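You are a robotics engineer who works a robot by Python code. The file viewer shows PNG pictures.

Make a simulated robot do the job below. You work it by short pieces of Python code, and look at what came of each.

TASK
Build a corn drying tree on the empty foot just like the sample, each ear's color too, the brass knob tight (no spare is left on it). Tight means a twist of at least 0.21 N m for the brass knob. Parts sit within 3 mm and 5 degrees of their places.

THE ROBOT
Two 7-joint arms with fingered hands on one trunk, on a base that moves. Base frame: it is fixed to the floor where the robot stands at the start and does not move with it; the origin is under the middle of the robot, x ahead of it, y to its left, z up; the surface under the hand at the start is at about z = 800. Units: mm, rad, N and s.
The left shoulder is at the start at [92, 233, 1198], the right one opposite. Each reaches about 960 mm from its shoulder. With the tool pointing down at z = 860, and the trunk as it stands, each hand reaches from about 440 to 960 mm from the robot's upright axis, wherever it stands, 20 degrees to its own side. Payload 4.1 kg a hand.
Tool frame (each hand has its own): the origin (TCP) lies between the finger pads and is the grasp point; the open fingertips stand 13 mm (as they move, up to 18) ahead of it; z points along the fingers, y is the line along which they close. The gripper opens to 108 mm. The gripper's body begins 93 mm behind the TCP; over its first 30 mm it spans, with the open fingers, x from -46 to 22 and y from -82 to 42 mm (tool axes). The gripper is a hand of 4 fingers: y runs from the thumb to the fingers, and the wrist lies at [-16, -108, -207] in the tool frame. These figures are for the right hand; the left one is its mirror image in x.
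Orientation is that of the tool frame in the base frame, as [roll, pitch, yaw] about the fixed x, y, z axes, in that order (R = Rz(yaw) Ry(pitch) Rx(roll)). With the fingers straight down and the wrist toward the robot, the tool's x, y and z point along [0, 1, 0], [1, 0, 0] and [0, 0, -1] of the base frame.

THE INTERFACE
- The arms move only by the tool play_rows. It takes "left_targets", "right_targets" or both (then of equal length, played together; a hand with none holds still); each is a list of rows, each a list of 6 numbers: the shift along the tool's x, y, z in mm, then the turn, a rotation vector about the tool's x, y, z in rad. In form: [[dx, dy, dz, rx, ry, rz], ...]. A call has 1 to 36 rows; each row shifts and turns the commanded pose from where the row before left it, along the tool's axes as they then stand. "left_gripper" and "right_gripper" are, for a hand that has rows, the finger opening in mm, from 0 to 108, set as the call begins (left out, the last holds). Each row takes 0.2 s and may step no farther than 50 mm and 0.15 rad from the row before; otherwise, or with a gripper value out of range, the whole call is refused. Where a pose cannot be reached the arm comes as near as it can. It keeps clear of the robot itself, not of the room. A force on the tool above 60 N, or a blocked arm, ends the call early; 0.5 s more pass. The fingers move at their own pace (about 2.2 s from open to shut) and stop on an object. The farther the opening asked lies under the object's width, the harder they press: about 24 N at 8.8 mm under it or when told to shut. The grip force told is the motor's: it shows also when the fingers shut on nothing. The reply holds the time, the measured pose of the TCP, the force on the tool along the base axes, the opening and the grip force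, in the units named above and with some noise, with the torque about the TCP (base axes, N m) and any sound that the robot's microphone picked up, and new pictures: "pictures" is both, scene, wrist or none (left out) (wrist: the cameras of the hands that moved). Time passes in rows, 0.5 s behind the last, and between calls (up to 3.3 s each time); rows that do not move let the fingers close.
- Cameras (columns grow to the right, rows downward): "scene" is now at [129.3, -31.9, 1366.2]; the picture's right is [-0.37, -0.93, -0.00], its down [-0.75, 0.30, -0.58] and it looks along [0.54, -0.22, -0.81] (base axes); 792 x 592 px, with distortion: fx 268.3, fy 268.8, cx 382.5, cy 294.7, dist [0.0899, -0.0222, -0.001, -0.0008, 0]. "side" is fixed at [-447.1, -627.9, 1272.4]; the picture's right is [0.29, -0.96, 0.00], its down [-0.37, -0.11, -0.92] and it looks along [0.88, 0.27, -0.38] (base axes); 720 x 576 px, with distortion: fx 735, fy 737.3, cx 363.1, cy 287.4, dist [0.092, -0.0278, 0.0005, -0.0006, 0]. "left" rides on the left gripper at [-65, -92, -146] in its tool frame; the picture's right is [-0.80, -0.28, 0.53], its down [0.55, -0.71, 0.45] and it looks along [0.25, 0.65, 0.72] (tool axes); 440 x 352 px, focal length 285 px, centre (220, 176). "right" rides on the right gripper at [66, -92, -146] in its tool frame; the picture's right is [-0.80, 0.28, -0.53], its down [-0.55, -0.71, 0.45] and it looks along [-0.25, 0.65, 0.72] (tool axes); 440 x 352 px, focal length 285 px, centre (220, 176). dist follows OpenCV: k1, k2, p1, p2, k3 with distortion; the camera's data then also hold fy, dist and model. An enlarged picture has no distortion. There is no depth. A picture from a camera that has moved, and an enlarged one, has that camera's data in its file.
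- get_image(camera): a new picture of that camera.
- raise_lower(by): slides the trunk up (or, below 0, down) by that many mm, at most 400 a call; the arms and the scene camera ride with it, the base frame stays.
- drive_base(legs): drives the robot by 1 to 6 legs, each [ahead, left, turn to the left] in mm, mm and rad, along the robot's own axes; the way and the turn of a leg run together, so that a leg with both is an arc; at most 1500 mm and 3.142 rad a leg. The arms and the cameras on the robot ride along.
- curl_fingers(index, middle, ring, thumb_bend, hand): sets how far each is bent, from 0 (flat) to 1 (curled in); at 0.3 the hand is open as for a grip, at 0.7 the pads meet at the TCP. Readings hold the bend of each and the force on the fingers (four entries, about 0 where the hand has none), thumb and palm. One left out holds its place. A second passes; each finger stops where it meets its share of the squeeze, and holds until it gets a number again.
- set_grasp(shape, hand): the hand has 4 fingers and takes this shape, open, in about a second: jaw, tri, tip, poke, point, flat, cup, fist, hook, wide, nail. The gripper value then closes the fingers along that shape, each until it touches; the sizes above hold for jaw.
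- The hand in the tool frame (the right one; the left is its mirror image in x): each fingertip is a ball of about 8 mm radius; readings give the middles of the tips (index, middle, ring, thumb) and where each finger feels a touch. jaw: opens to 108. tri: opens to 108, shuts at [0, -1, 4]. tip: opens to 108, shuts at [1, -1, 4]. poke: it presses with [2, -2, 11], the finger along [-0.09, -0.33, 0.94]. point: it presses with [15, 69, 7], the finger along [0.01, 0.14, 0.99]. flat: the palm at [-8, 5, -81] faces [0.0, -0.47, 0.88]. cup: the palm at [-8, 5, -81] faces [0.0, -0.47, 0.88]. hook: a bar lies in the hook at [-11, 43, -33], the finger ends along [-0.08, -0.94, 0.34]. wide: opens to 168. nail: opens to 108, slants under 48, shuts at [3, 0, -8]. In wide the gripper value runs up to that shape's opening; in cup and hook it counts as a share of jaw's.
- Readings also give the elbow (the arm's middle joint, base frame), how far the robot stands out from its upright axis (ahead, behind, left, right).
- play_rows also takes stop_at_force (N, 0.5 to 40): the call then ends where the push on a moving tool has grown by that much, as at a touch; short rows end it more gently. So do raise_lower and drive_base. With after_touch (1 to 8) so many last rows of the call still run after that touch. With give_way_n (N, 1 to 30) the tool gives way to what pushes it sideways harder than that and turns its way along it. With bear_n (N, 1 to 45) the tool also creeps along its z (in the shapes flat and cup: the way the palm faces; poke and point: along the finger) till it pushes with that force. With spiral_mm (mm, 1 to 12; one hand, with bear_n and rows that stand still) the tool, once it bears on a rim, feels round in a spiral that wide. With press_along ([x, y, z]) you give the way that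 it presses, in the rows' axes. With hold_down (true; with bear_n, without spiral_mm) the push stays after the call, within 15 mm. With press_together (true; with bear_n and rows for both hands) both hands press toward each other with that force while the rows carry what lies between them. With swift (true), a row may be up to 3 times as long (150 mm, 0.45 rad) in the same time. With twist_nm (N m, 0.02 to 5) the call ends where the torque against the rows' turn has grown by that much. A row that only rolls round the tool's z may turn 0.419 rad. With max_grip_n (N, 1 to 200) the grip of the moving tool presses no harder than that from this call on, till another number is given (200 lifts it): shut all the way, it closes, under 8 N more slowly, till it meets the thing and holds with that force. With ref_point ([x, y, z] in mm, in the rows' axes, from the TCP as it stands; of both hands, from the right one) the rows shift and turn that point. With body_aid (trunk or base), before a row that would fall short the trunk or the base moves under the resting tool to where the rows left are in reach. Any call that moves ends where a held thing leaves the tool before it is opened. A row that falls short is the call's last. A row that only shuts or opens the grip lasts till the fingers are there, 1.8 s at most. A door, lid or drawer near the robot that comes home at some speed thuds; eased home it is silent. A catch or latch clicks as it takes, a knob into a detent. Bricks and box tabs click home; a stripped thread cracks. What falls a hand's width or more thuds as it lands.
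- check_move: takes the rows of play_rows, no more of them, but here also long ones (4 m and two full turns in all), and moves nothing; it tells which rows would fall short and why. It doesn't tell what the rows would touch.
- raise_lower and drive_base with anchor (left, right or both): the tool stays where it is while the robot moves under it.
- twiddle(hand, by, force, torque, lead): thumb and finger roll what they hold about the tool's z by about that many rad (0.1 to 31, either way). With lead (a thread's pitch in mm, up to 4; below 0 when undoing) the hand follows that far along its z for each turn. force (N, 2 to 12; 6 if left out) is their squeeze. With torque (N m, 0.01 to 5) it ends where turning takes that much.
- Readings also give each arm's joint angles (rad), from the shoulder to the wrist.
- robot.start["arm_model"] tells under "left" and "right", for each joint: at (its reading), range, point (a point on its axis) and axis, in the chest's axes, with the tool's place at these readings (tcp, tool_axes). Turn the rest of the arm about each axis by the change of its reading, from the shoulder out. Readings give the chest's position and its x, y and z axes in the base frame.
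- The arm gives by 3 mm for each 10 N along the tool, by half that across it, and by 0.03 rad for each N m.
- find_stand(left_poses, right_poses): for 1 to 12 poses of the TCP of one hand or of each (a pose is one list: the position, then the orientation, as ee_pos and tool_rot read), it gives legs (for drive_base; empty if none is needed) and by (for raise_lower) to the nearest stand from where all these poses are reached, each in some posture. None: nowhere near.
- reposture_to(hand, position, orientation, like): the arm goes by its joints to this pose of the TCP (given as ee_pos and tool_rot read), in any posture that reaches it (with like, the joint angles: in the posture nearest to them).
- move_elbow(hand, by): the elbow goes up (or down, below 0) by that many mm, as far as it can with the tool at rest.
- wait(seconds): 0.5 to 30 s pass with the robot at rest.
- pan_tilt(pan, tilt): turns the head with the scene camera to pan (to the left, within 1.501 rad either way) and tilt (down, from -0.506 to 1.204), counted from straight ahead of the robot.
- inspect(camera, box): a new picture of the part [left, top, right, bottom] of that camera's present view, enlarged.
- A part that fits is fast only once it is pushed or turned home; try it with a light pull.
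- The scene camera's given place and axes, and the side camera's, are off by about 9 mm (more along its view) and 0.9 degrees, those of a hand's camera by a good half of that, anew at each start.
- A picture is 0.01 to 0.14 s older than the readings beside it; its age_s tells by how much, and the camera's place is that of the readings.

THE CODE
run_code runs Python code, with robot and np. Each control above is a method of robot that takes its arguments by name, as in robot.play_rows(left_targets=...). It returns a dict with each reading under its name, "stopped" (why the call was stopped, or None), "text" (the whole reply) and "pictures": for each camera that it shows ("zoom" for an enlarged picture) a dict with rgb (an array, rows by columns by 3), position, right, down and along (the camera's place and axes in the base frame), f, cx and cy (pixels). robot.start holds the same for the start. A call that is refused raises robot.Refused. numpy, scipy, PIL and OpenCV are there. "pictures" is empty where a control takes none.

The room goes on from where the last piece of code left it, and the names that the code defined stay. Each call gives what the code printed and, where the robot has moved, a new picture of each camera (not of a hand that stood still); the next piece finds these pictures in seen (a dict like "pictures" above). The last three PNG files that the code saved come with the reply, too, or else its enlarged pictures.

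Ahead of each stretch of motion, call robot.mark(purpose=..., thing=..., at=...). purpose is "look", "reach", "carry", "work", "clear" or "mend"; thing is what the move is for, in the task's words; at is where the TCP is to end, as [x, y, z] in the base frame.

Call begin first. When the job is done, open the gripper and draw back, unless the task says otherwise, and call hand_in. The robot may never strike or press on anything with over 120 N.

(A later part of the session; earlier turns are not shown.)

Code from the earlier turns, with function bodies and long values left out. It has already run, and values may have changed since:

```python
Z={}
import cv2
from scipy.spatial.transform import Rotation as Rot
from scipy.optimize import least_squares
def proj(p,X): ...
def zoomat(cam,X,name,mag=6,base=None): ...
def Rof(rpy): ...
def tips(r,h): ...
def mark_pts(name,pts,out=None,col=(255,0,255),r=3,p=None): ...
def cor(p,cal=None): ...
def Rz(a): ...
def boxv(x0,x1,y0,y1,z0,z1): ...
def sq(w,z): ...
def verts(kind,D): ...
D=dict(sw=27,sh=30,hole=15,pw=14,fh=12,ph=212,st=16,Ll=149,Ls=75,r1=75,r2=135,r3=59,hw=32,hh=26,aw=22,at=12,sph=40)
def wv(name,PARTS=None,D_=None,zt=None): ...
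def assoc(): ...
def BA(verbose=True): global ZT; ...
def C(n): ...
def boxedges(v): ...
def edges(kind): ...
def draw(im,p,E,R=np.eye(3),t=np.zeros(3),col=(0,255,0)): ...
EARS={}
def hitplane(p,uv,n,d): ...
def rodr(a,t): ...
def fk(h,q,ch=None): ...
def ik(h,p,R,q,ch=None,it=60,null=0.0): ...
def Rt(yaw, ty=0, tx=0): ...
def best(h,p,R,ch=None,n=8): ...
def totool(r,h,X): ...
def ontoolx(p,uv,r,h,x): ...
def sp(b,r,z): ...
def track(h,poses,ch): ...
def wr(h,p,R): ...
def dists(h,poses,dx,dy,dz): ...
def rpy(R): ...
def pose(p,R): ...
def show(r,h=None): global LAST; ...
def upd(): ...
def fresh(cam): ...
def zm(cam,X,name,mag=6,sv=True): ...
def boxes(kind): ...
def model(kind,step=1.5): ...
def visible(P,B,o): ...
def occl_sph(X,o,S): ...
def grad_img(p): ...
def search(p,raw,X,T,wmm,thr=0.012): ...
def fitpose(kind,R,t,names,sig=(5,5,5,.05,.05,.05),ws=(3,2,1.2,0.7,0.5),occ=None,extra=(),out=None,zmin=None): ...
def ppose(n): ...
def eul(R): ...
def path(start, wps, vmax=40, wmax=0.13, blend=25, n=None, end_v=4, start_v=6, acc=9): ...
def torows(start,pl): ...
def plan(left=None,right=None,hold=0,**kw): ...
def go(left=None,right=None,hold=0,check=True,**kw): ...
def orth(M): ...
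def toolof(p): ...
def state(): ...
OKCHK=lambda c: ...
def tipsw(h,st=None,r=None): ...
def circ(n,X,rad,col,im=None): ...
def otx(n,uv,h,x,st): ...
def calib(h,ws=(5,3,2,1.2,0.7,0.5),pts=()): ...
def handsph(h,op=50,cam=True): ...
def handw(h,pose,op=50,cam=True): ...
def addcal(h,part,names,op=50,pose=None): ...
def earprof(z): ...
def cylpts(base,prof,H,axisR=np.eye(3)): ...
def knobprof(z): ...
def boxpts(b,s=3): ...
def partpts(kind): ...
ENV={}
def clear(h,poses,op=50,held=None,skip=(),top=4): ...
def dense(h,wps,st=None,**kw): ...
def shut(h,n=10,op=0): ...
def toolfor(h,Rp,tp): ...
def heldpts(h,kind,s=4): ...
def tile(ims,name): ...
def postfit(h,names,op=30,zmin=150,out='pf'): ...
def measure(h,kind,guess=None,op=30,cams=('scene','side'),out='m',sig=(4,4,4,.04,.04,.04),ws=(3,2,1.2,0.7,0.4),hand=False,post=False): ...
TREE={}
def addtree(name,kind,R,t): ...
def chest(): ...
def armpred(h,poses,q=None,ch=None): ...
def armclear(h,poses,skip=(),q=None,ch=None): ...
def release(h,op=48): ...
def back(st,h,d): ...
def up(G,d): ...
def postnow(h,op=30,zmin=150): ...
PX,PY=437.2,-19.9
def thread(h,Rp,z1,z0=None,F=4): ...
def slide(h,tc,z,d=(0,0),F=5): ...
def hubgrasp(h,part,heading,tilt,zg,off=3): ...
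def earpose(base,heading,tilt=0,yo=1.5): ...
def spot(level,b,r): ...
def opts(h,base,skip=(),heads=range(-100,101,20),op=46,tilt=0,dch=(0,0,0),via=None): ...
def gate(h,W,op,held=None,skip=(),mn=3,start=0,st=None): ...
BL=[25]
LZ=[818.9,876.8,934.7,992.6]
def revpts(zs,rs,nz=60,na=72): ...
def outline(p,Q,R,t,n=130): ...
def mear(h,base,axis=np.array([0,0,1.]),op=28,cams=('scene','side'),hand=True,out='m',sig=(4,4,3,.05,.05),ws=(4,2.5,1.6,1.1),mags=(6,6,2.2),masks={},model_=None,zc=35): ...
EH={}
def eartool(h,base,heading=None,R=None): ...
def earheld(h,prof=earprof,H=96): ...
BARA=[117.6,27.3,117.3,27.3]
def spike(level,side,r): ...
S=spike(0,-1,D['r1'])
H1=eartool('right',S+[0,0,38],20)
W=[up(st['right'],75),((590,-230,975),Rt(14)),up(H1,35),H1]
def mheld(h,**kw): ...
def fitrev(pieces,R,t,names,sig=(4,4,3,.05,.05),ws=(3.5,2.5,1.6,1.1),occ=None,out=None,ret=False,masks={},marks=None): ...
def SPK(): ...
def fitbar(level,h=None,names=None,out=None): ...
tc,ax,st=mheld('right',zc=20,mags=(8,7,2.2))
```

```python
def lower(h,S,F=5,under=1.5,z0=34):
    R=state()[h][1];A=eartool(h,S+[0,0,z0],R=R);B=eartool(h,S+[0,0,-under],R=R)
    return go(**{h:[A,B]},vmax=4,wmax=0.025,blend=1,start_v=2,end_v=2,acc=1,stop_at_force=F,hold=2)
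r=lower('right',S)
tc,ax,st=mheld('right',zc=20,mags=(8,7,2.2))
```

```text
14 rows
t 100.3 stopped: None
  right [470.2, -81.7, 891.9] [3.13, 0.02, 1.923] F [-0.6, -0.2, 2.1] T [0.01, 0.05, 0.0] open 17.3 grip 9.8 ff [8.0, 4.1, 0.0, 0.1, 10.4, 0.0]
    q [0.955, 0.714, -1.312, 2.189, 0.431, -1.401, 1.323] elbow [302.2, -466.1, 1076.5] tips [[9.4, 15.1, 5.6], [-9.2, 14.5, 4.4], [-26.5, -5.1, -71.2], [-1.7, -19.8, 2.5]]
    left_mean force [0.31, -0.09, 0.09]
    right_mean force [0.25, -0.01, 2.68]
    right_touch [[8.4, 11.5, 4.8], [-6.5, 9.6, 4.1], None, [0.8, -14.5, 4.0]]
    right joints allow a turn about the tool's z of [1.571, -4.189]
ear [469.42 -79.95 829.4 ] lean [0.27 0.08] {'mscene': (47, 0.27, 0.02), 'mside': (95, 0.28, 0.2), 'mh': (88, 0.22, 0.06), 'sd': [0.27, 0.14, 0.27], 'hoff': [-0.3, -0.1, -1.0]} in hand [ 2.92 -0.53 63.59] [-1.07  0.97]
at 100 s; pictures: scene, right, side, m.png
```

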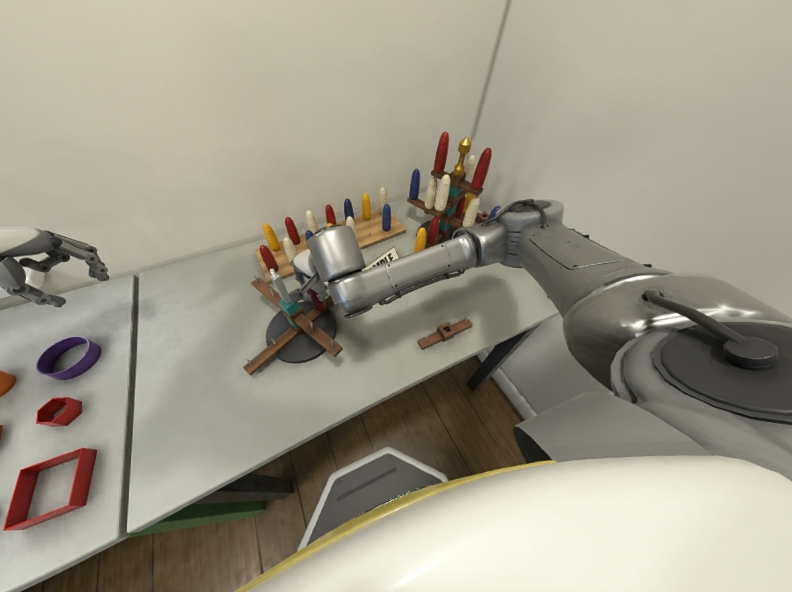

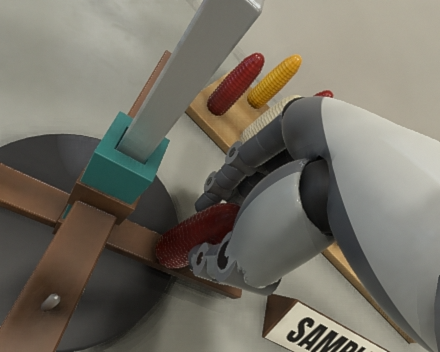

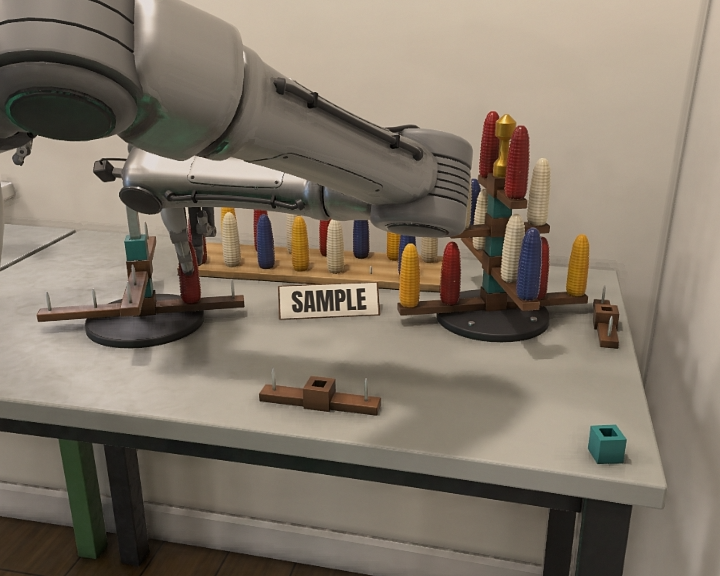

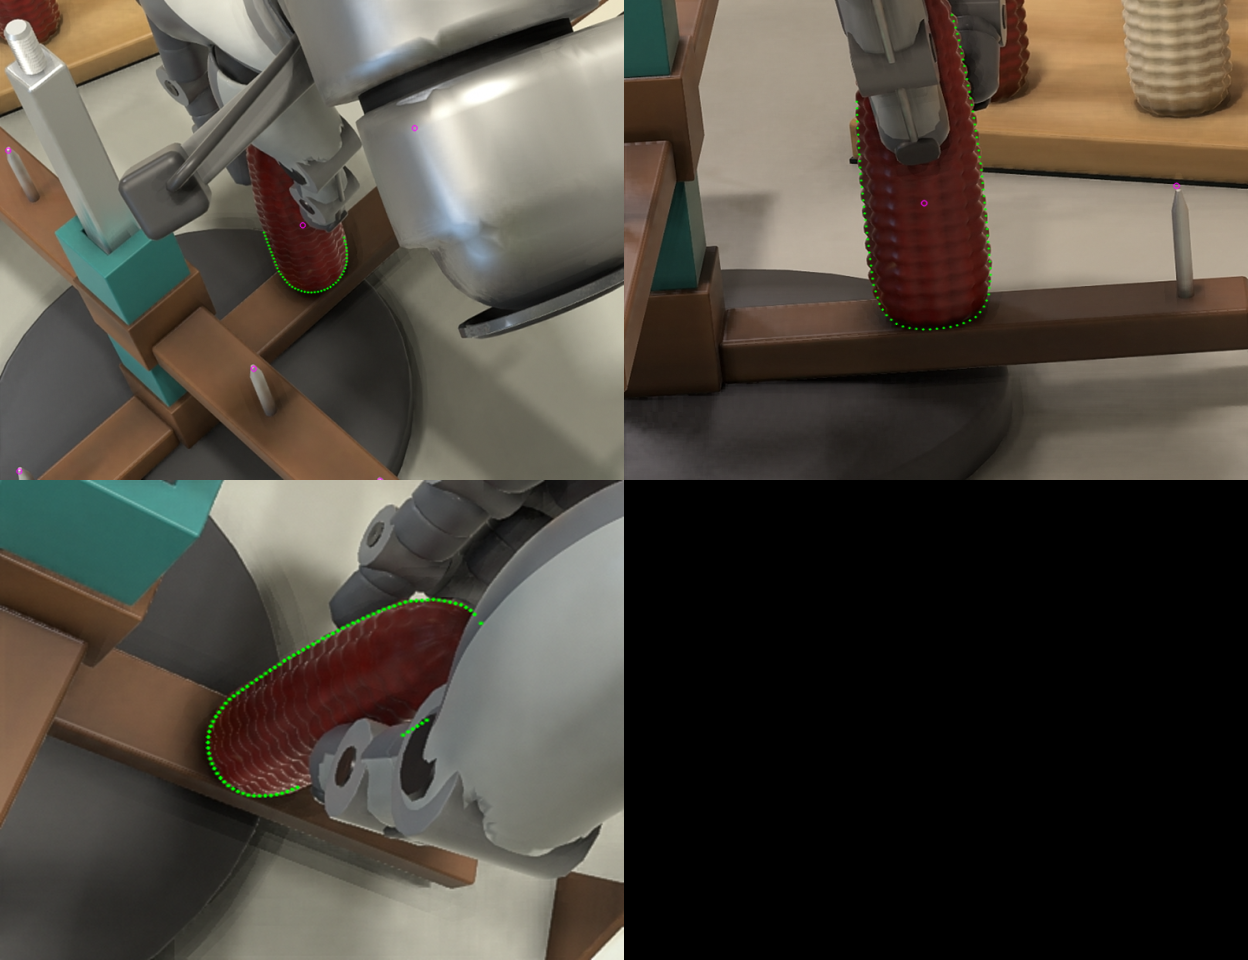

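```python
PLACED={}
def placed(name,S): PLACED[name]=S;ENV['E'+name]=cylpts(S,earprof,96)
def fetch(h,key,heading,pre,op=44,rel=None,blend=18,other=None,lift=65):
    G=earpose(EARS[key],heading);W=list(pre)+[up(G,lift),G];BL[0]=blend
    gate(h,W,op,skip=(key,),mn=1.5)
    if rel:robot.mark(purpose='clear',thing=rel,at=W[0][0].tolist());release(h,op)
    robot.mark(purpose='reach',thing=key[2:]+' ear',at=G[0].tolist())
    r=go(**{h:W,h+'_gripper':op},blend=blend,**(other or {}));assert not r['stopped']
    p,R=state()[h];e=p-G[0];print('reach error',e)
    assert np.abs(e).max()<3.5
    r=shut(h,10);assert 12<r[h+'_opening']<28 and all(r[h+'_touch'][i] for i in(0,1,3)),'grip'
    p,R=state()[h];EH[h]=(R.T@(EARS[key]-p),R.T@np.array([0,0,1.]));del ENV[key]
def bring(h,key,S,heading,via,lift=75,blend=18,appr=35,**kw):
    st=state();H1=eartool(h,S+[0,0,38],heading);W=[up(st[h],lift)]+list(via)+[up(H1,appr),H1];BL[0]=blend
    gate(h,W,28,earheld(h),start=2)
    robot.mark(purpose='carry',thing=key[2:]+' ear',at=H1[0].tolist())
    r=go(**{h:W},blend=blend);assert not r['stopped']
    o=mheld(h,zc=20,mags=(8,7,2.2),**kw);print('to spike',S+[0,0,38]-o[0]);return o
placed('r68',S)
st=state()
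fetch('right','B5yellow',5,[up(st['right'],75),((620,-190,985),Rt(12))],rel='red ear')
S=spike(0,-1,D['r2'])
tc,ax,st=bring('right','B5yellow',S,22,[((690,-290,985),Rt(10)),((570,-200,985),Rt(17))],lift=85)
```

```text
[(('hand', 'Er68'), (7.3, 0)), (('hand', 'B6white'), (20.6, 65)), (('hand', 'back'), (26.3, 65)), (('hand', 'F6blue'), (27.2, 65))] ([('sample', (47, 32)), ('post', (87, 0)), ('F6blue', (128, 32))], 'margin', np.float64(0.24), 'err', np.float64(0.0), 'end q', array([ 1.12,  0.7 , -1.15,  1.08,  0.97, -0.85,  0.65]), 'elbow', array([ 341., -444., 1130.]))
17 rows
t 105.6 stopped: None
  right [775.7, -320.1, 877.1] [-3.135, 0.001, 1.655] F [0.6, -0.1, -0.1] T [-0.01, -0.01, -0.03] open 42.8 grip 0.0 ff [0.0, 0.1, 0.0, 0.0, 0.0, 0.1]
    q [1.105, 0.679, -1.126, 1.054, 0.955, -0.85, 0.637] elbow [338.4, -443.7, 1127.5] tips [[8.7, 29.2, 5.2], [-9.5, 29.4, 3.7], [-26.8, -8.1, -60.4], [-2.8, -29.8, 2.7]]
    right joints allow a turn about the tool's z of [1.222, -0.524]
reach error [ 2.   -0.72 -0.76]
t 107.7 stopped: None
  right [774.5, -321.1, 877.8] [-3.137, 0.001, 1.655] F [1.2, -0.4, 1.4] T [0.04, -0.05, -0.04] open 17.3 grip 7.0 ff [5.7, 2.0, 0.0, 0.0, 6.8, 0.0]
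    q [1.103, 0.682, -1.126, 1.059, 0.949, -0.85, 0.642] elbow [336.0, -441.4, 1127.8] tips [[10.4, 15.7, 5.1], [-10.0, 13.5, 2.7], [-26.8, -6.5, -65.6], [-1.5, -21.5, 2.6]]
    left_mean force [0.11, 0.14, 0.08]
    right_mean force [0.05, -0.07, 0.44]
    right_touch [[8.3, 10.8, 5.3], [-6.1, 8.9, 4.5], None, [1.6, -14.6, 4.1]]
    right joints allow a turn about the tool's z of [1.222, -0.524]
[(('held', 'Tbar1'), (11.4, 54)), (('held', 'F4white'), (27.6, 24)), (('hand', 'back'), (29.2, 0)), (('held', 'B4blue'), (33.1, 0))] ([('sample', (47, 0)), ('F6blue', (128, 0)), ('back', (140, 4))], 'margin', np.float64(0.27), 'err', np.float64(0.0), 'end q', array([ 0.95,  0.86, -1.18,  2.21,  0.61, -1.31,  1.17]), 'elbow', array([ 291., -512., 1107.]))
15 rows
t 111.2 stopped: None
  right [496.9, -136.5, 929.9] [-3.138, 0.001, 1.958] F [0.2, -0.3, 0.0] T [0.01, -0.04, 0.01] open 16.7 grip 7.7 ff [6.1, 1.2, 0.0, 0.0, 6.6, 0.0]
    q [0.967, 0.873, -1.197, 2.213, 0.602, -1.297, 1.183] elbow [289.4, -516.4, 1114.4] tips [[10.5, 15.7, 5.4], [-10.2, 12.8, 4.4], [-26.4, -4.1, -71.4], [-1.5, -21.5, 2.6]]
    right_touch [[8.1, 10.2, 5.0], [-5.0, 8.1, 5.6], None, [0.7, -15.3, 4.2]]
    right joints allow a turn about the tool's z of [1.745, -4.014]
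ear [ 493.74 -134.65  866.8 ] lean [1.25 0.6 ] {'mscene': (58, 0.18, -0.1), 'mside': (85, 0.24, -0.02), 'mh': (92, 0.18, 0.09), 'sd': [0.25, 0.11, 0.24], 'hoff': [-1.2, 0.4, 0.2]} in hand [ 2.33 -1.32 63.35] [0.15 1.21]
to spike [ 3.64 -0.35  1.1 ]
at 111 s; pictures: scene, right, side, m.png
```

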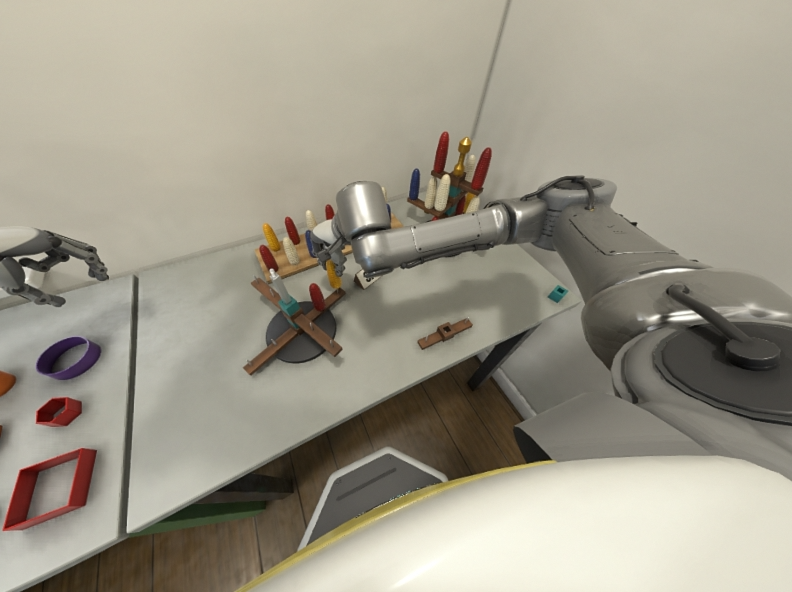

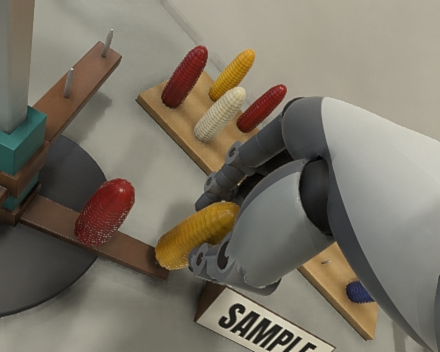

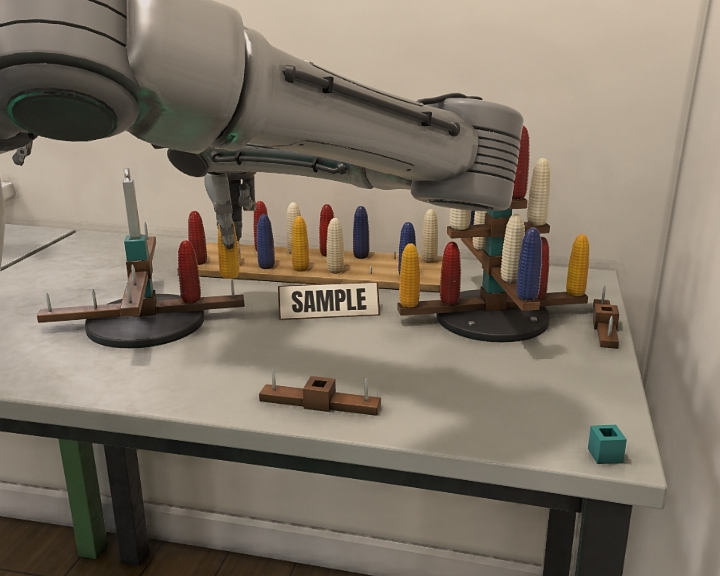

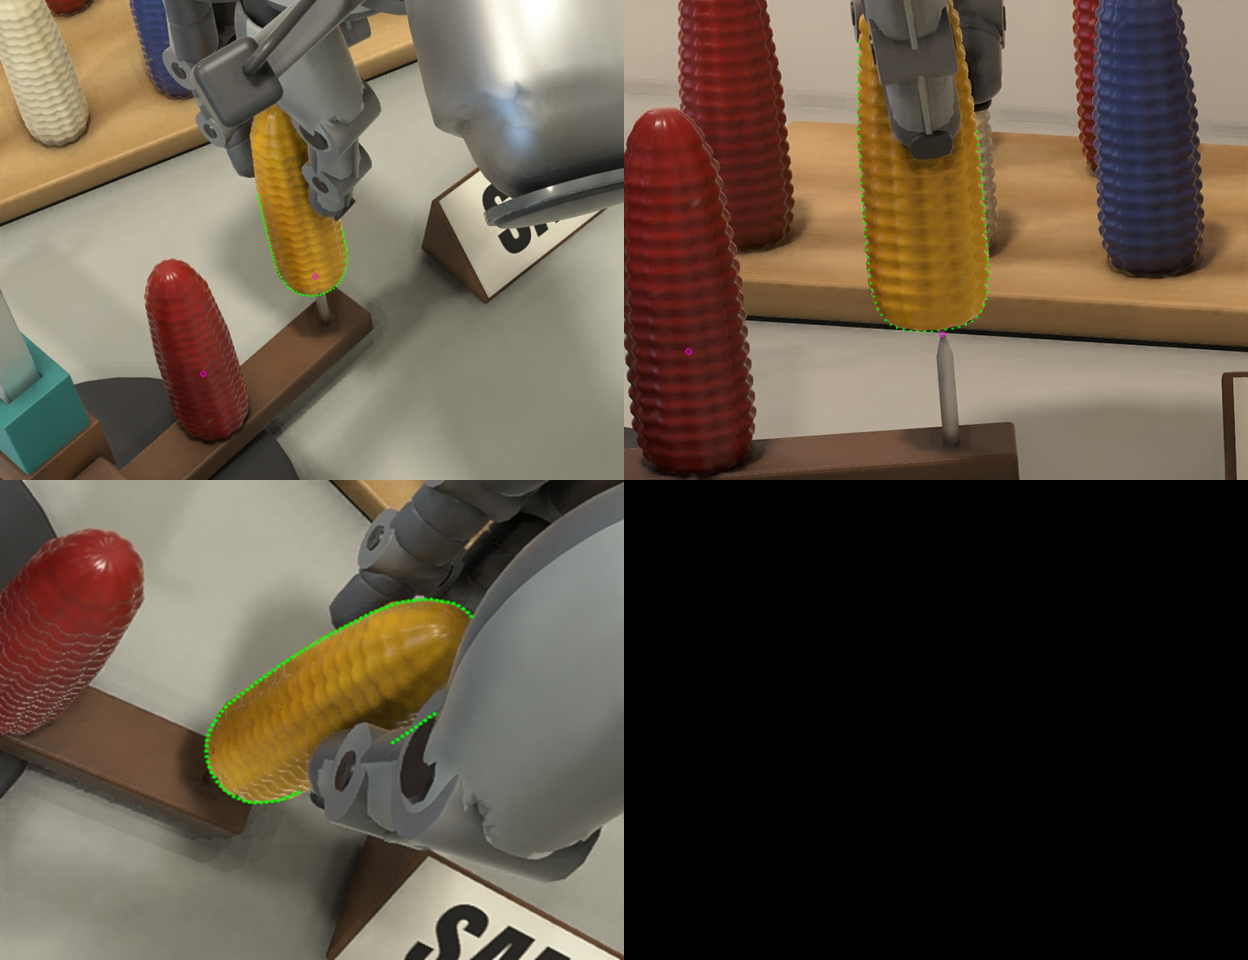

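```python
def seat(h,S,name,F=4,under=1.2,out='seat'):
    r=lower(h,S,F,under)
    tc,ax,st=mheld(h,zc=20,mags=(8,7,2.2),out=out);e=tc-S;print('seat error',e)
    assert abs(e[2])<2 and np.hypot(*e[:2])<2.5 and np.hypot(*ax[:2])<0.06,'not seated'
    placed(name,S);return st
st=seat('right',S,'r130')
fetch('right','B3red',8,[up(st['right'],75),((640,-160,985),Rt(14))],rel='yellow ear')
S=spike(0,1,D['r1'])
tc,ax,st=bring('right','B3red',S,27,[((680,-130,1000),Rt(14)),((540,70,1010),Rt(25)),((440,75,1005),Rt(27))],lift=95,appr=45)
```

```text
13 rows
t 114.3 stopped: None
  right [498.5, -136.9, 891.4] [3.123, 0.001, 1.958] F [-0.3, 0.0, 1.8] T [-0.02, -0.02, 0.02] open 17.0 grip 6.9 ff [5.8, 1.4, 0.0, 0.0, 6.5, 0.0]
    q [0.894, 0.845, -1.225, 2.161, 0.49, -1.239, 1.176] elbow [276.5, -511.5, 1086.8] tips [[10.5, 15.7, 5.4], [-10.2, 12.8, 4.4], [-26.4, -4.1, -71.4], [-1.5, -21.5, 2.6]]
    left_mean force [-0.05, 0.1, 0.31]
    right_mean force [0.1, -0.05, 0.46]
    right_touch [[7.9, 9.8, 5.4], [-4.5, 8.3, 3.6], None, [1.1, -14.5, 4.2]]
    right joints allow a turn about the tool's z of [1.745, -4.014]
ear [ 496.86 -134.87  829.75] lean [ 0.54 -0.03] {'mscene': (46, 0.15, 0.01), 'mside': (88, 0.17, 0.06), 'mh': (90, 0.22, 0.16), 'sd': [0.26, 0.11, 0.23], 'hoff': [-1.0, 0.4, 0.2]} in hand [ 2.47 -2.14 62.51] [-0.2   1.67]
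seat error [-0.51  0.14 -0.15]
[(('hand', 'Er130'), (7.3, 0)), (('hand', 'B4blue'), (21.1, 50)), (('hand', 'F4white'), (26.0, 50)), (('hand', 'F3yellow'), (28.3, 50))] ([('sample', (115, 25)), ('F4white', (120, 25)), ('F3yellow', (125, 25))], 'margin', np.float64(0.27), 'err', np.float64(0.0), 'end q', array([ 1.14,  0.56, -1.19,  1.14,  0.83, -0.92,  0.83]), 'elbow', array([ 358., -395., 1116.]))
14 rows
t 118.8 stopped: None
  right [762.0, -195.5, 875.9] [3.14, 0.004, 1.713] F [0.5, -0.2, 0.1] T [-0.01, 0.01, 0.0] open 45.0 grip 0.1 ff [0.1, 0.0, 0.0, 0.1, 0.0, 0.1]
    q [1.147, 0.56, -1.196, 1.14, 0.829, -0.915, 0.833] elbow [355.8, -392.9, 1121.3] tips [[10.3, 30.4, 3.6], [-9.4, 29.9, 3.4], [-27.0, -8.0, -59.5], [-1.6, -29.9, 3.0]]
    right joints allow a turn about the tool's z of [1.222, -0.698]
reach error [1.97 0.09 0.28]
t 120.7 stopped: None
  right [761.6, -195.9, 876.3] [3.138, 0.004, 1.713] F [1.1, 0.0, 0.6] T [-0.01, 0.01, 0.03] open 19.8 grip 7.2 ff [2.4, 3.6, 0.0, 0.0, 5.9, 0.0]
    q [1.145, 0.56, -1.196, 1.141, 0.826, -0.913, 0.833] elbow [353.2, -396.6, 1122.5] tips [[10.8, 16.0, 4.0], [-9.3, 14.9, 3.7], [-27.2, -8.3, -63.4], [-1.4, -21.0, 2.6]]
    left_mean force [0.01, 0.0, 0.15]
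    right_mean force [0.27, -0.07, 0.23]
    right_touch [[7.2, 10.8, 5.3], [-5.6, 9.6, 4.6], None, [-0.6, -15.5, 3.9]]
    right joints allow a turn about the tool's z of [1.222, -0.698]
[(('held', 'Tbar1'), (11.4, 77)), (('hand', 'post'), (12.6, 77)), (('held', 'Tbar2'), (25.3, 47)), (('held', 'F2blue'), (25.5, 22))] ([('post', (101, 39)), ('sample', (117, 0)), ('F4white', (129, 0))], 'margin', np.float64(0.27), 'err', np.float64(0.0), 'end q', array([ 1.14,  0.46, -1.37,  2.21,  0.53, -1.57,  1.45]), 'elbow', array([ 360., -358., 1099.]))
20 rows
t 125.9 stopped: None
  right [407.2, 42.2, 934.0] [3.141, -0.004, 2.04] F [-0.1, 0.1, -1.2] T [0.0, 0.01, 0.0] open 19.8 grip 9.6 ff [4.0, 4.0, 0.0, 0.0, 7.9, 0.0]
    q [1.119, 0.45, -1.375, 2.201, 0.51, -1.557, 1.438] elbow [353.0, -356.6, 1094.1] tips [[10.8, 16.0, 4.0], [-9.4, 14.5, 3.2], [-26.6, -3.4, -71.5], [-0.7, -20.0, 3.4]]
    right_touch [[9.2, 10.9, 3.7], [-5.1, 9.6, 6.3], None, [1.4, -14.8, 3.3]]
    right joints allow a turn about the tool's z of [1.396, -4.363]
ear [404.4   43.23 870.53] lean [1.27 0.03] {'mscene': (51, 0.34, 0.13), 'mside': (93, 0.21, 0.21), 'mh': (90, 0.23, 0.21), 'sd': [0.32, 0.23, 0.25], 'hoff': [-0.4, 1.2, -0.6]} in hand [ 2.13 -2.51 62.81] [-0.44  1.19]
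to spike [ 1.2  -2.69 -2.63]
at 126 s; pictures: scene, right, side, seat.png, m.png
```

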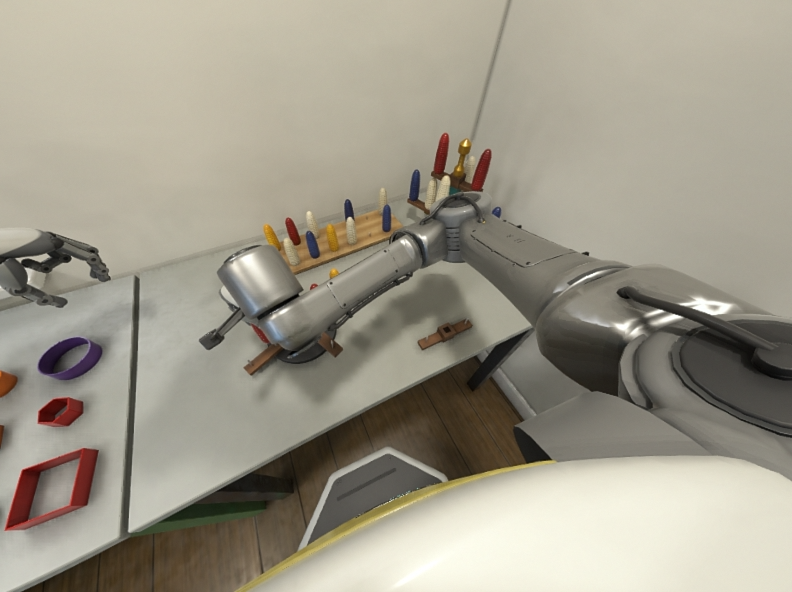

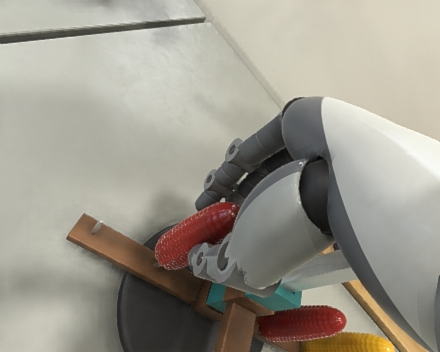

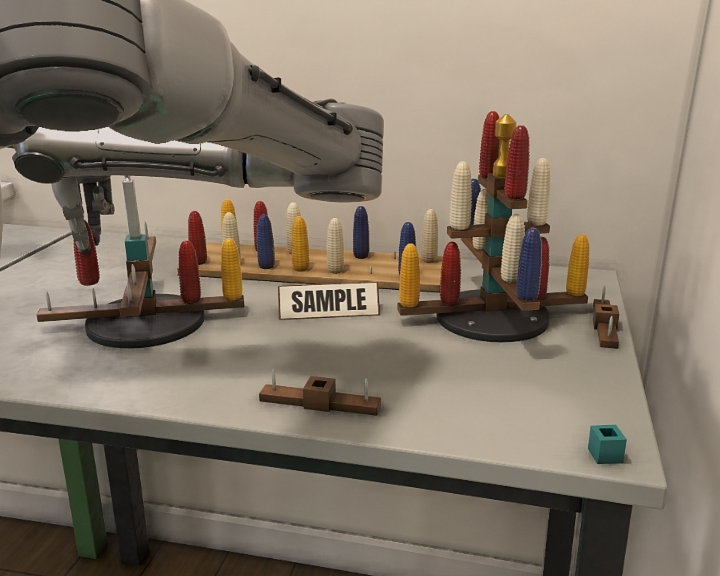

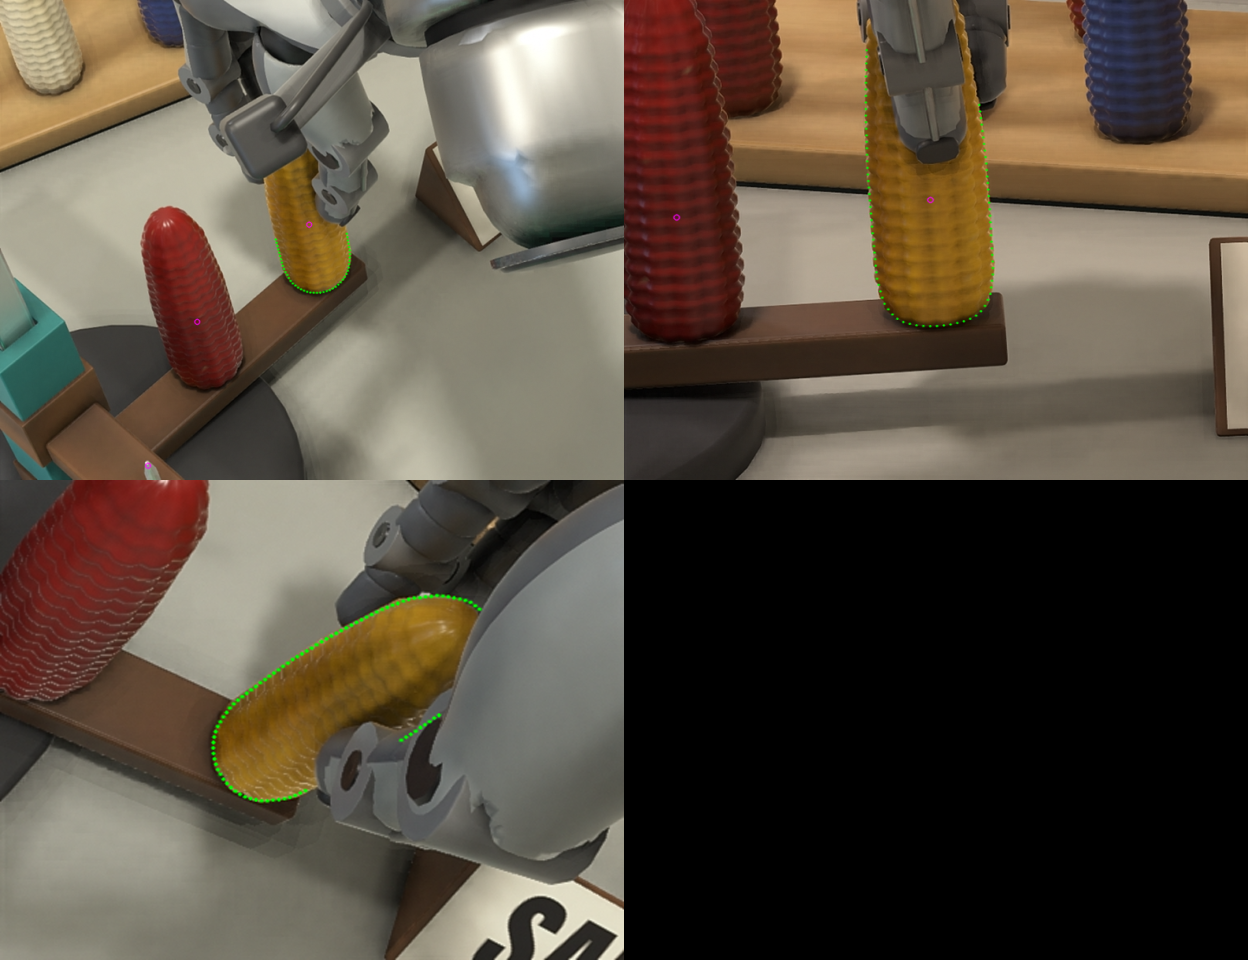

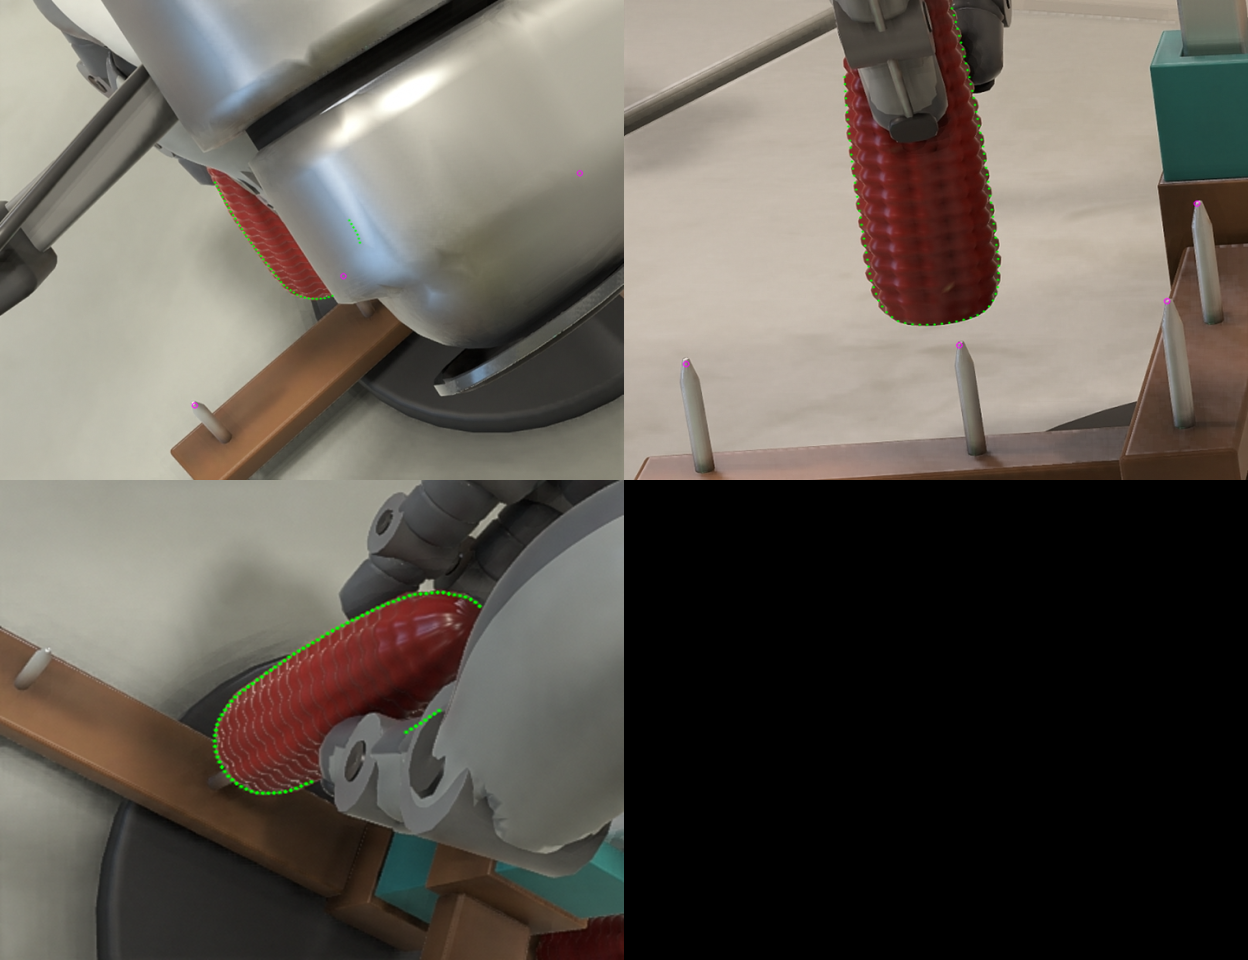

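```python
st=seat('right',S,'l68')
fetch('right','F3yellow',10,[(st['right'][0]+[-1,3,75],st['right'][1]),((440,80,995),Rt(27)),((540,70,995),Rt(25)),((660,-130,975),Rt(13))],rel='red ear')
S=spike(0,1,D['r2'])
tc,ax,st=bring('right','F3yellow',S,33,[((620,-90,1000),Rt(16)),((540,75,1010),Rt(27)),((420,115,1000),Rt(33))],lift=85,appr=40)
```

```text
14 rows
t 129.1 stopped: stopped in row 14 (right hand): the force on the tool changed by as much as was asked; the commanded pose now lies on the row's line, as far along as the tool got
  right [406.8, 37.1, 892.7] [3.123, 0.01, 2.041] F [0.4, 0.4, 0.3] T [0.02, 0.0, 0.01] open 19.5 grip 9.8 ff [4.1, 4.6, 0.0, 0.1, 8.0, 0.0]
    q [1.066, 0.45, -1.445, 2.162, 0.4, -1.508, 1.442] elbow [337.9, -364.5, 1070.0] tips [[10.8, 16.0, 4.0], [-9.4, 13.0, 4.2], [-26.6, -3.4, -71.5], [-0.7, -20.0, 3.4]]
    left_mean force [-0.52, -1.22, -0.4]
    right_mean force [-0.73, 0.53, 3.48]
    right_touch [[8.8, 10.4, 4.4], [-4.8, 9.0, 6.5], None, [0.5, -13.7, 4.2]]
    right joints allow a turn about the tool's z of [1.396, -1.222]
    stopped in row 14 (right hand) the force on the tool changed by as much as was asked; the commanded pose now lies on the row's line, as far along as the tool got
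ear [404.83  39.68 831.44] lean [ 0.11 -0.77] {'mscene': (43, 0.51, -0.05), 'mside': (95, 0.28, 0.21), 'mh': (92, 0.17, 0.28), 'sd': [0.37, 0.3, 0.34], 'hoff': [-0.4, 1.9, 0.6]} in hand [ 2.97 -2.52 63.85] [-1.35  0.87]
seat error [-0.77 -0.87  1.54]
[(('hand', 'El68'), (8.0, 0)), (('hand', 'post'), (9.2, 0)), (('hand', 'Tsp2'), (14.7, 0)), (('hand', 'F4white'), (21.5, 72))] ([('post', (83, 0)), ('Tbar2', (125, 0)), ('sample', (128, 36))], 'margin', np.float64(0.27), 'err', np.float64(0.0), 'end q', array([ 1.05,  0.69, -1.19,  1.54,  0.69, -1.05,  1.03]), 'elbow', array([ 330., -448., 1103.]))
18 rows
t 134.6 stopped: None
  right [676.6, -177.7, 876.3] [3.138, 0.001, 1.747] F [0.1, 0.7, -0.7] T [0.02, 0.0, -0.01] open 43.4 grip 0.1 ff [0.0, 0.1, 0.1, 0.0, 0.0, 0.0]
    q [1.045, 0.695, -1.197, 1.552, 0.675, -1.049, 1.042] elbow [326.2, -453.0, 1105.0] tips [[8.2, 28.5, 4.4], [-8.8, 30.6, 4.4], [-27.3, -6.1, -60.4], [-1.9, -30.5, 2.8]]
    right joints allow a turn about the tool's z of [1.92, -1.571]
reach error [-0.35 -2.77 -1.28]
t 136.5 stopped: None
  right [676.4, -177.4, 876.4] [3.138, 0.001, 1.747] F [-0.2, -0.5, 0.0] T [-0.03, 0.01, 0.0] open 20.2 grip 10.4 ff [4.7, 3.3, 0.0, 0.0, 8.3, 0.0]
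    q [1.045, 0.695, -1.197, 1.552, 0.675, -1.049, 1.042] elbow [326.2, -453.0, 1105.0] tips [[9.7, 19.2, 3.6], [-10.0, 16.2, 3.8], [-27.1, -7.1, -66.6], [-0.7, -18.0, 2.8]]
    left_mean force [0.13, -0.01, -0.07]
    right_mean force [0.16, -0.05, 0.07]
    right_touch [[7.8, 13.9, 5.3], [-5.5, 11.9, 5.3], None, [1.5, -11.9, 4.1]]
    right joints allow a turn about the tool's z of [1.92, -1.571]
[(('held', 'Tbar1'), (11.4, 72)), (('held', 'F2blue'), (16.4, 14)), (('held', 'Tbar2'), (27.3, 38)), (('held', 'El68'), (33.8, 72))] ([('post', (98, 37)), ('sample', (127, 0)), ('Er130', (138, 0))], 'margin', np.float64(0.32), 'err', np.float64(0.0), 'end q', array([ 1.17,  0.34, -1.42,  2.16,  0.52, -1.54,  1.44]), 'elbow', array([ 365., -311., 1092.]))
19 rows
t 140.8 stopped: None
  right [379.6, 94.9, 929.8] [3.14, -0.002, 2.144] F [0.8, -0.3, -0.3] T [-0.04, 0.03, -0.01] open 21.1 grip 10.0 ff [5.3, 3.3, 0.0, 0.1, 7.4, 0.1]
    q [1.175, 0.333, -1.421, 2.15, 0.518, -1.536, 1.436] elbow [364.4, -311.2, 1094.1] tips [[8.5, 18.7, 3.6], [-10.2, 15.1, 4.0], [-26.2, -5.5, -71.1], [-0.7, -18.0, 2.8]]
    right_touch [[8.0, 12.5, 3.8], [-4.8, 11.4, 4.4], None, [1.5, -11.9, 2.8]]
    right joints allow a turn about the tool's z of [1.396, -4.363]
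ear [380.36 101.63 868.07] lean [3.53 1.24] {'mscene': (14, 0.32, 0.15), 'mside': (93, 0.24, 0.24), 'mh': (94, 0.22, 0.05), 'sd': [0.79, 0.69, 0.43], 'hoff': [-3.3, -2.7, -2.2]} in hand [ 3.96  4.43 62.44] [-0.82  3.68]
to spike [-3.33 -6.43 -0.17]
at 141 s; pictures: scene, right, side, seat.png, m.png
```

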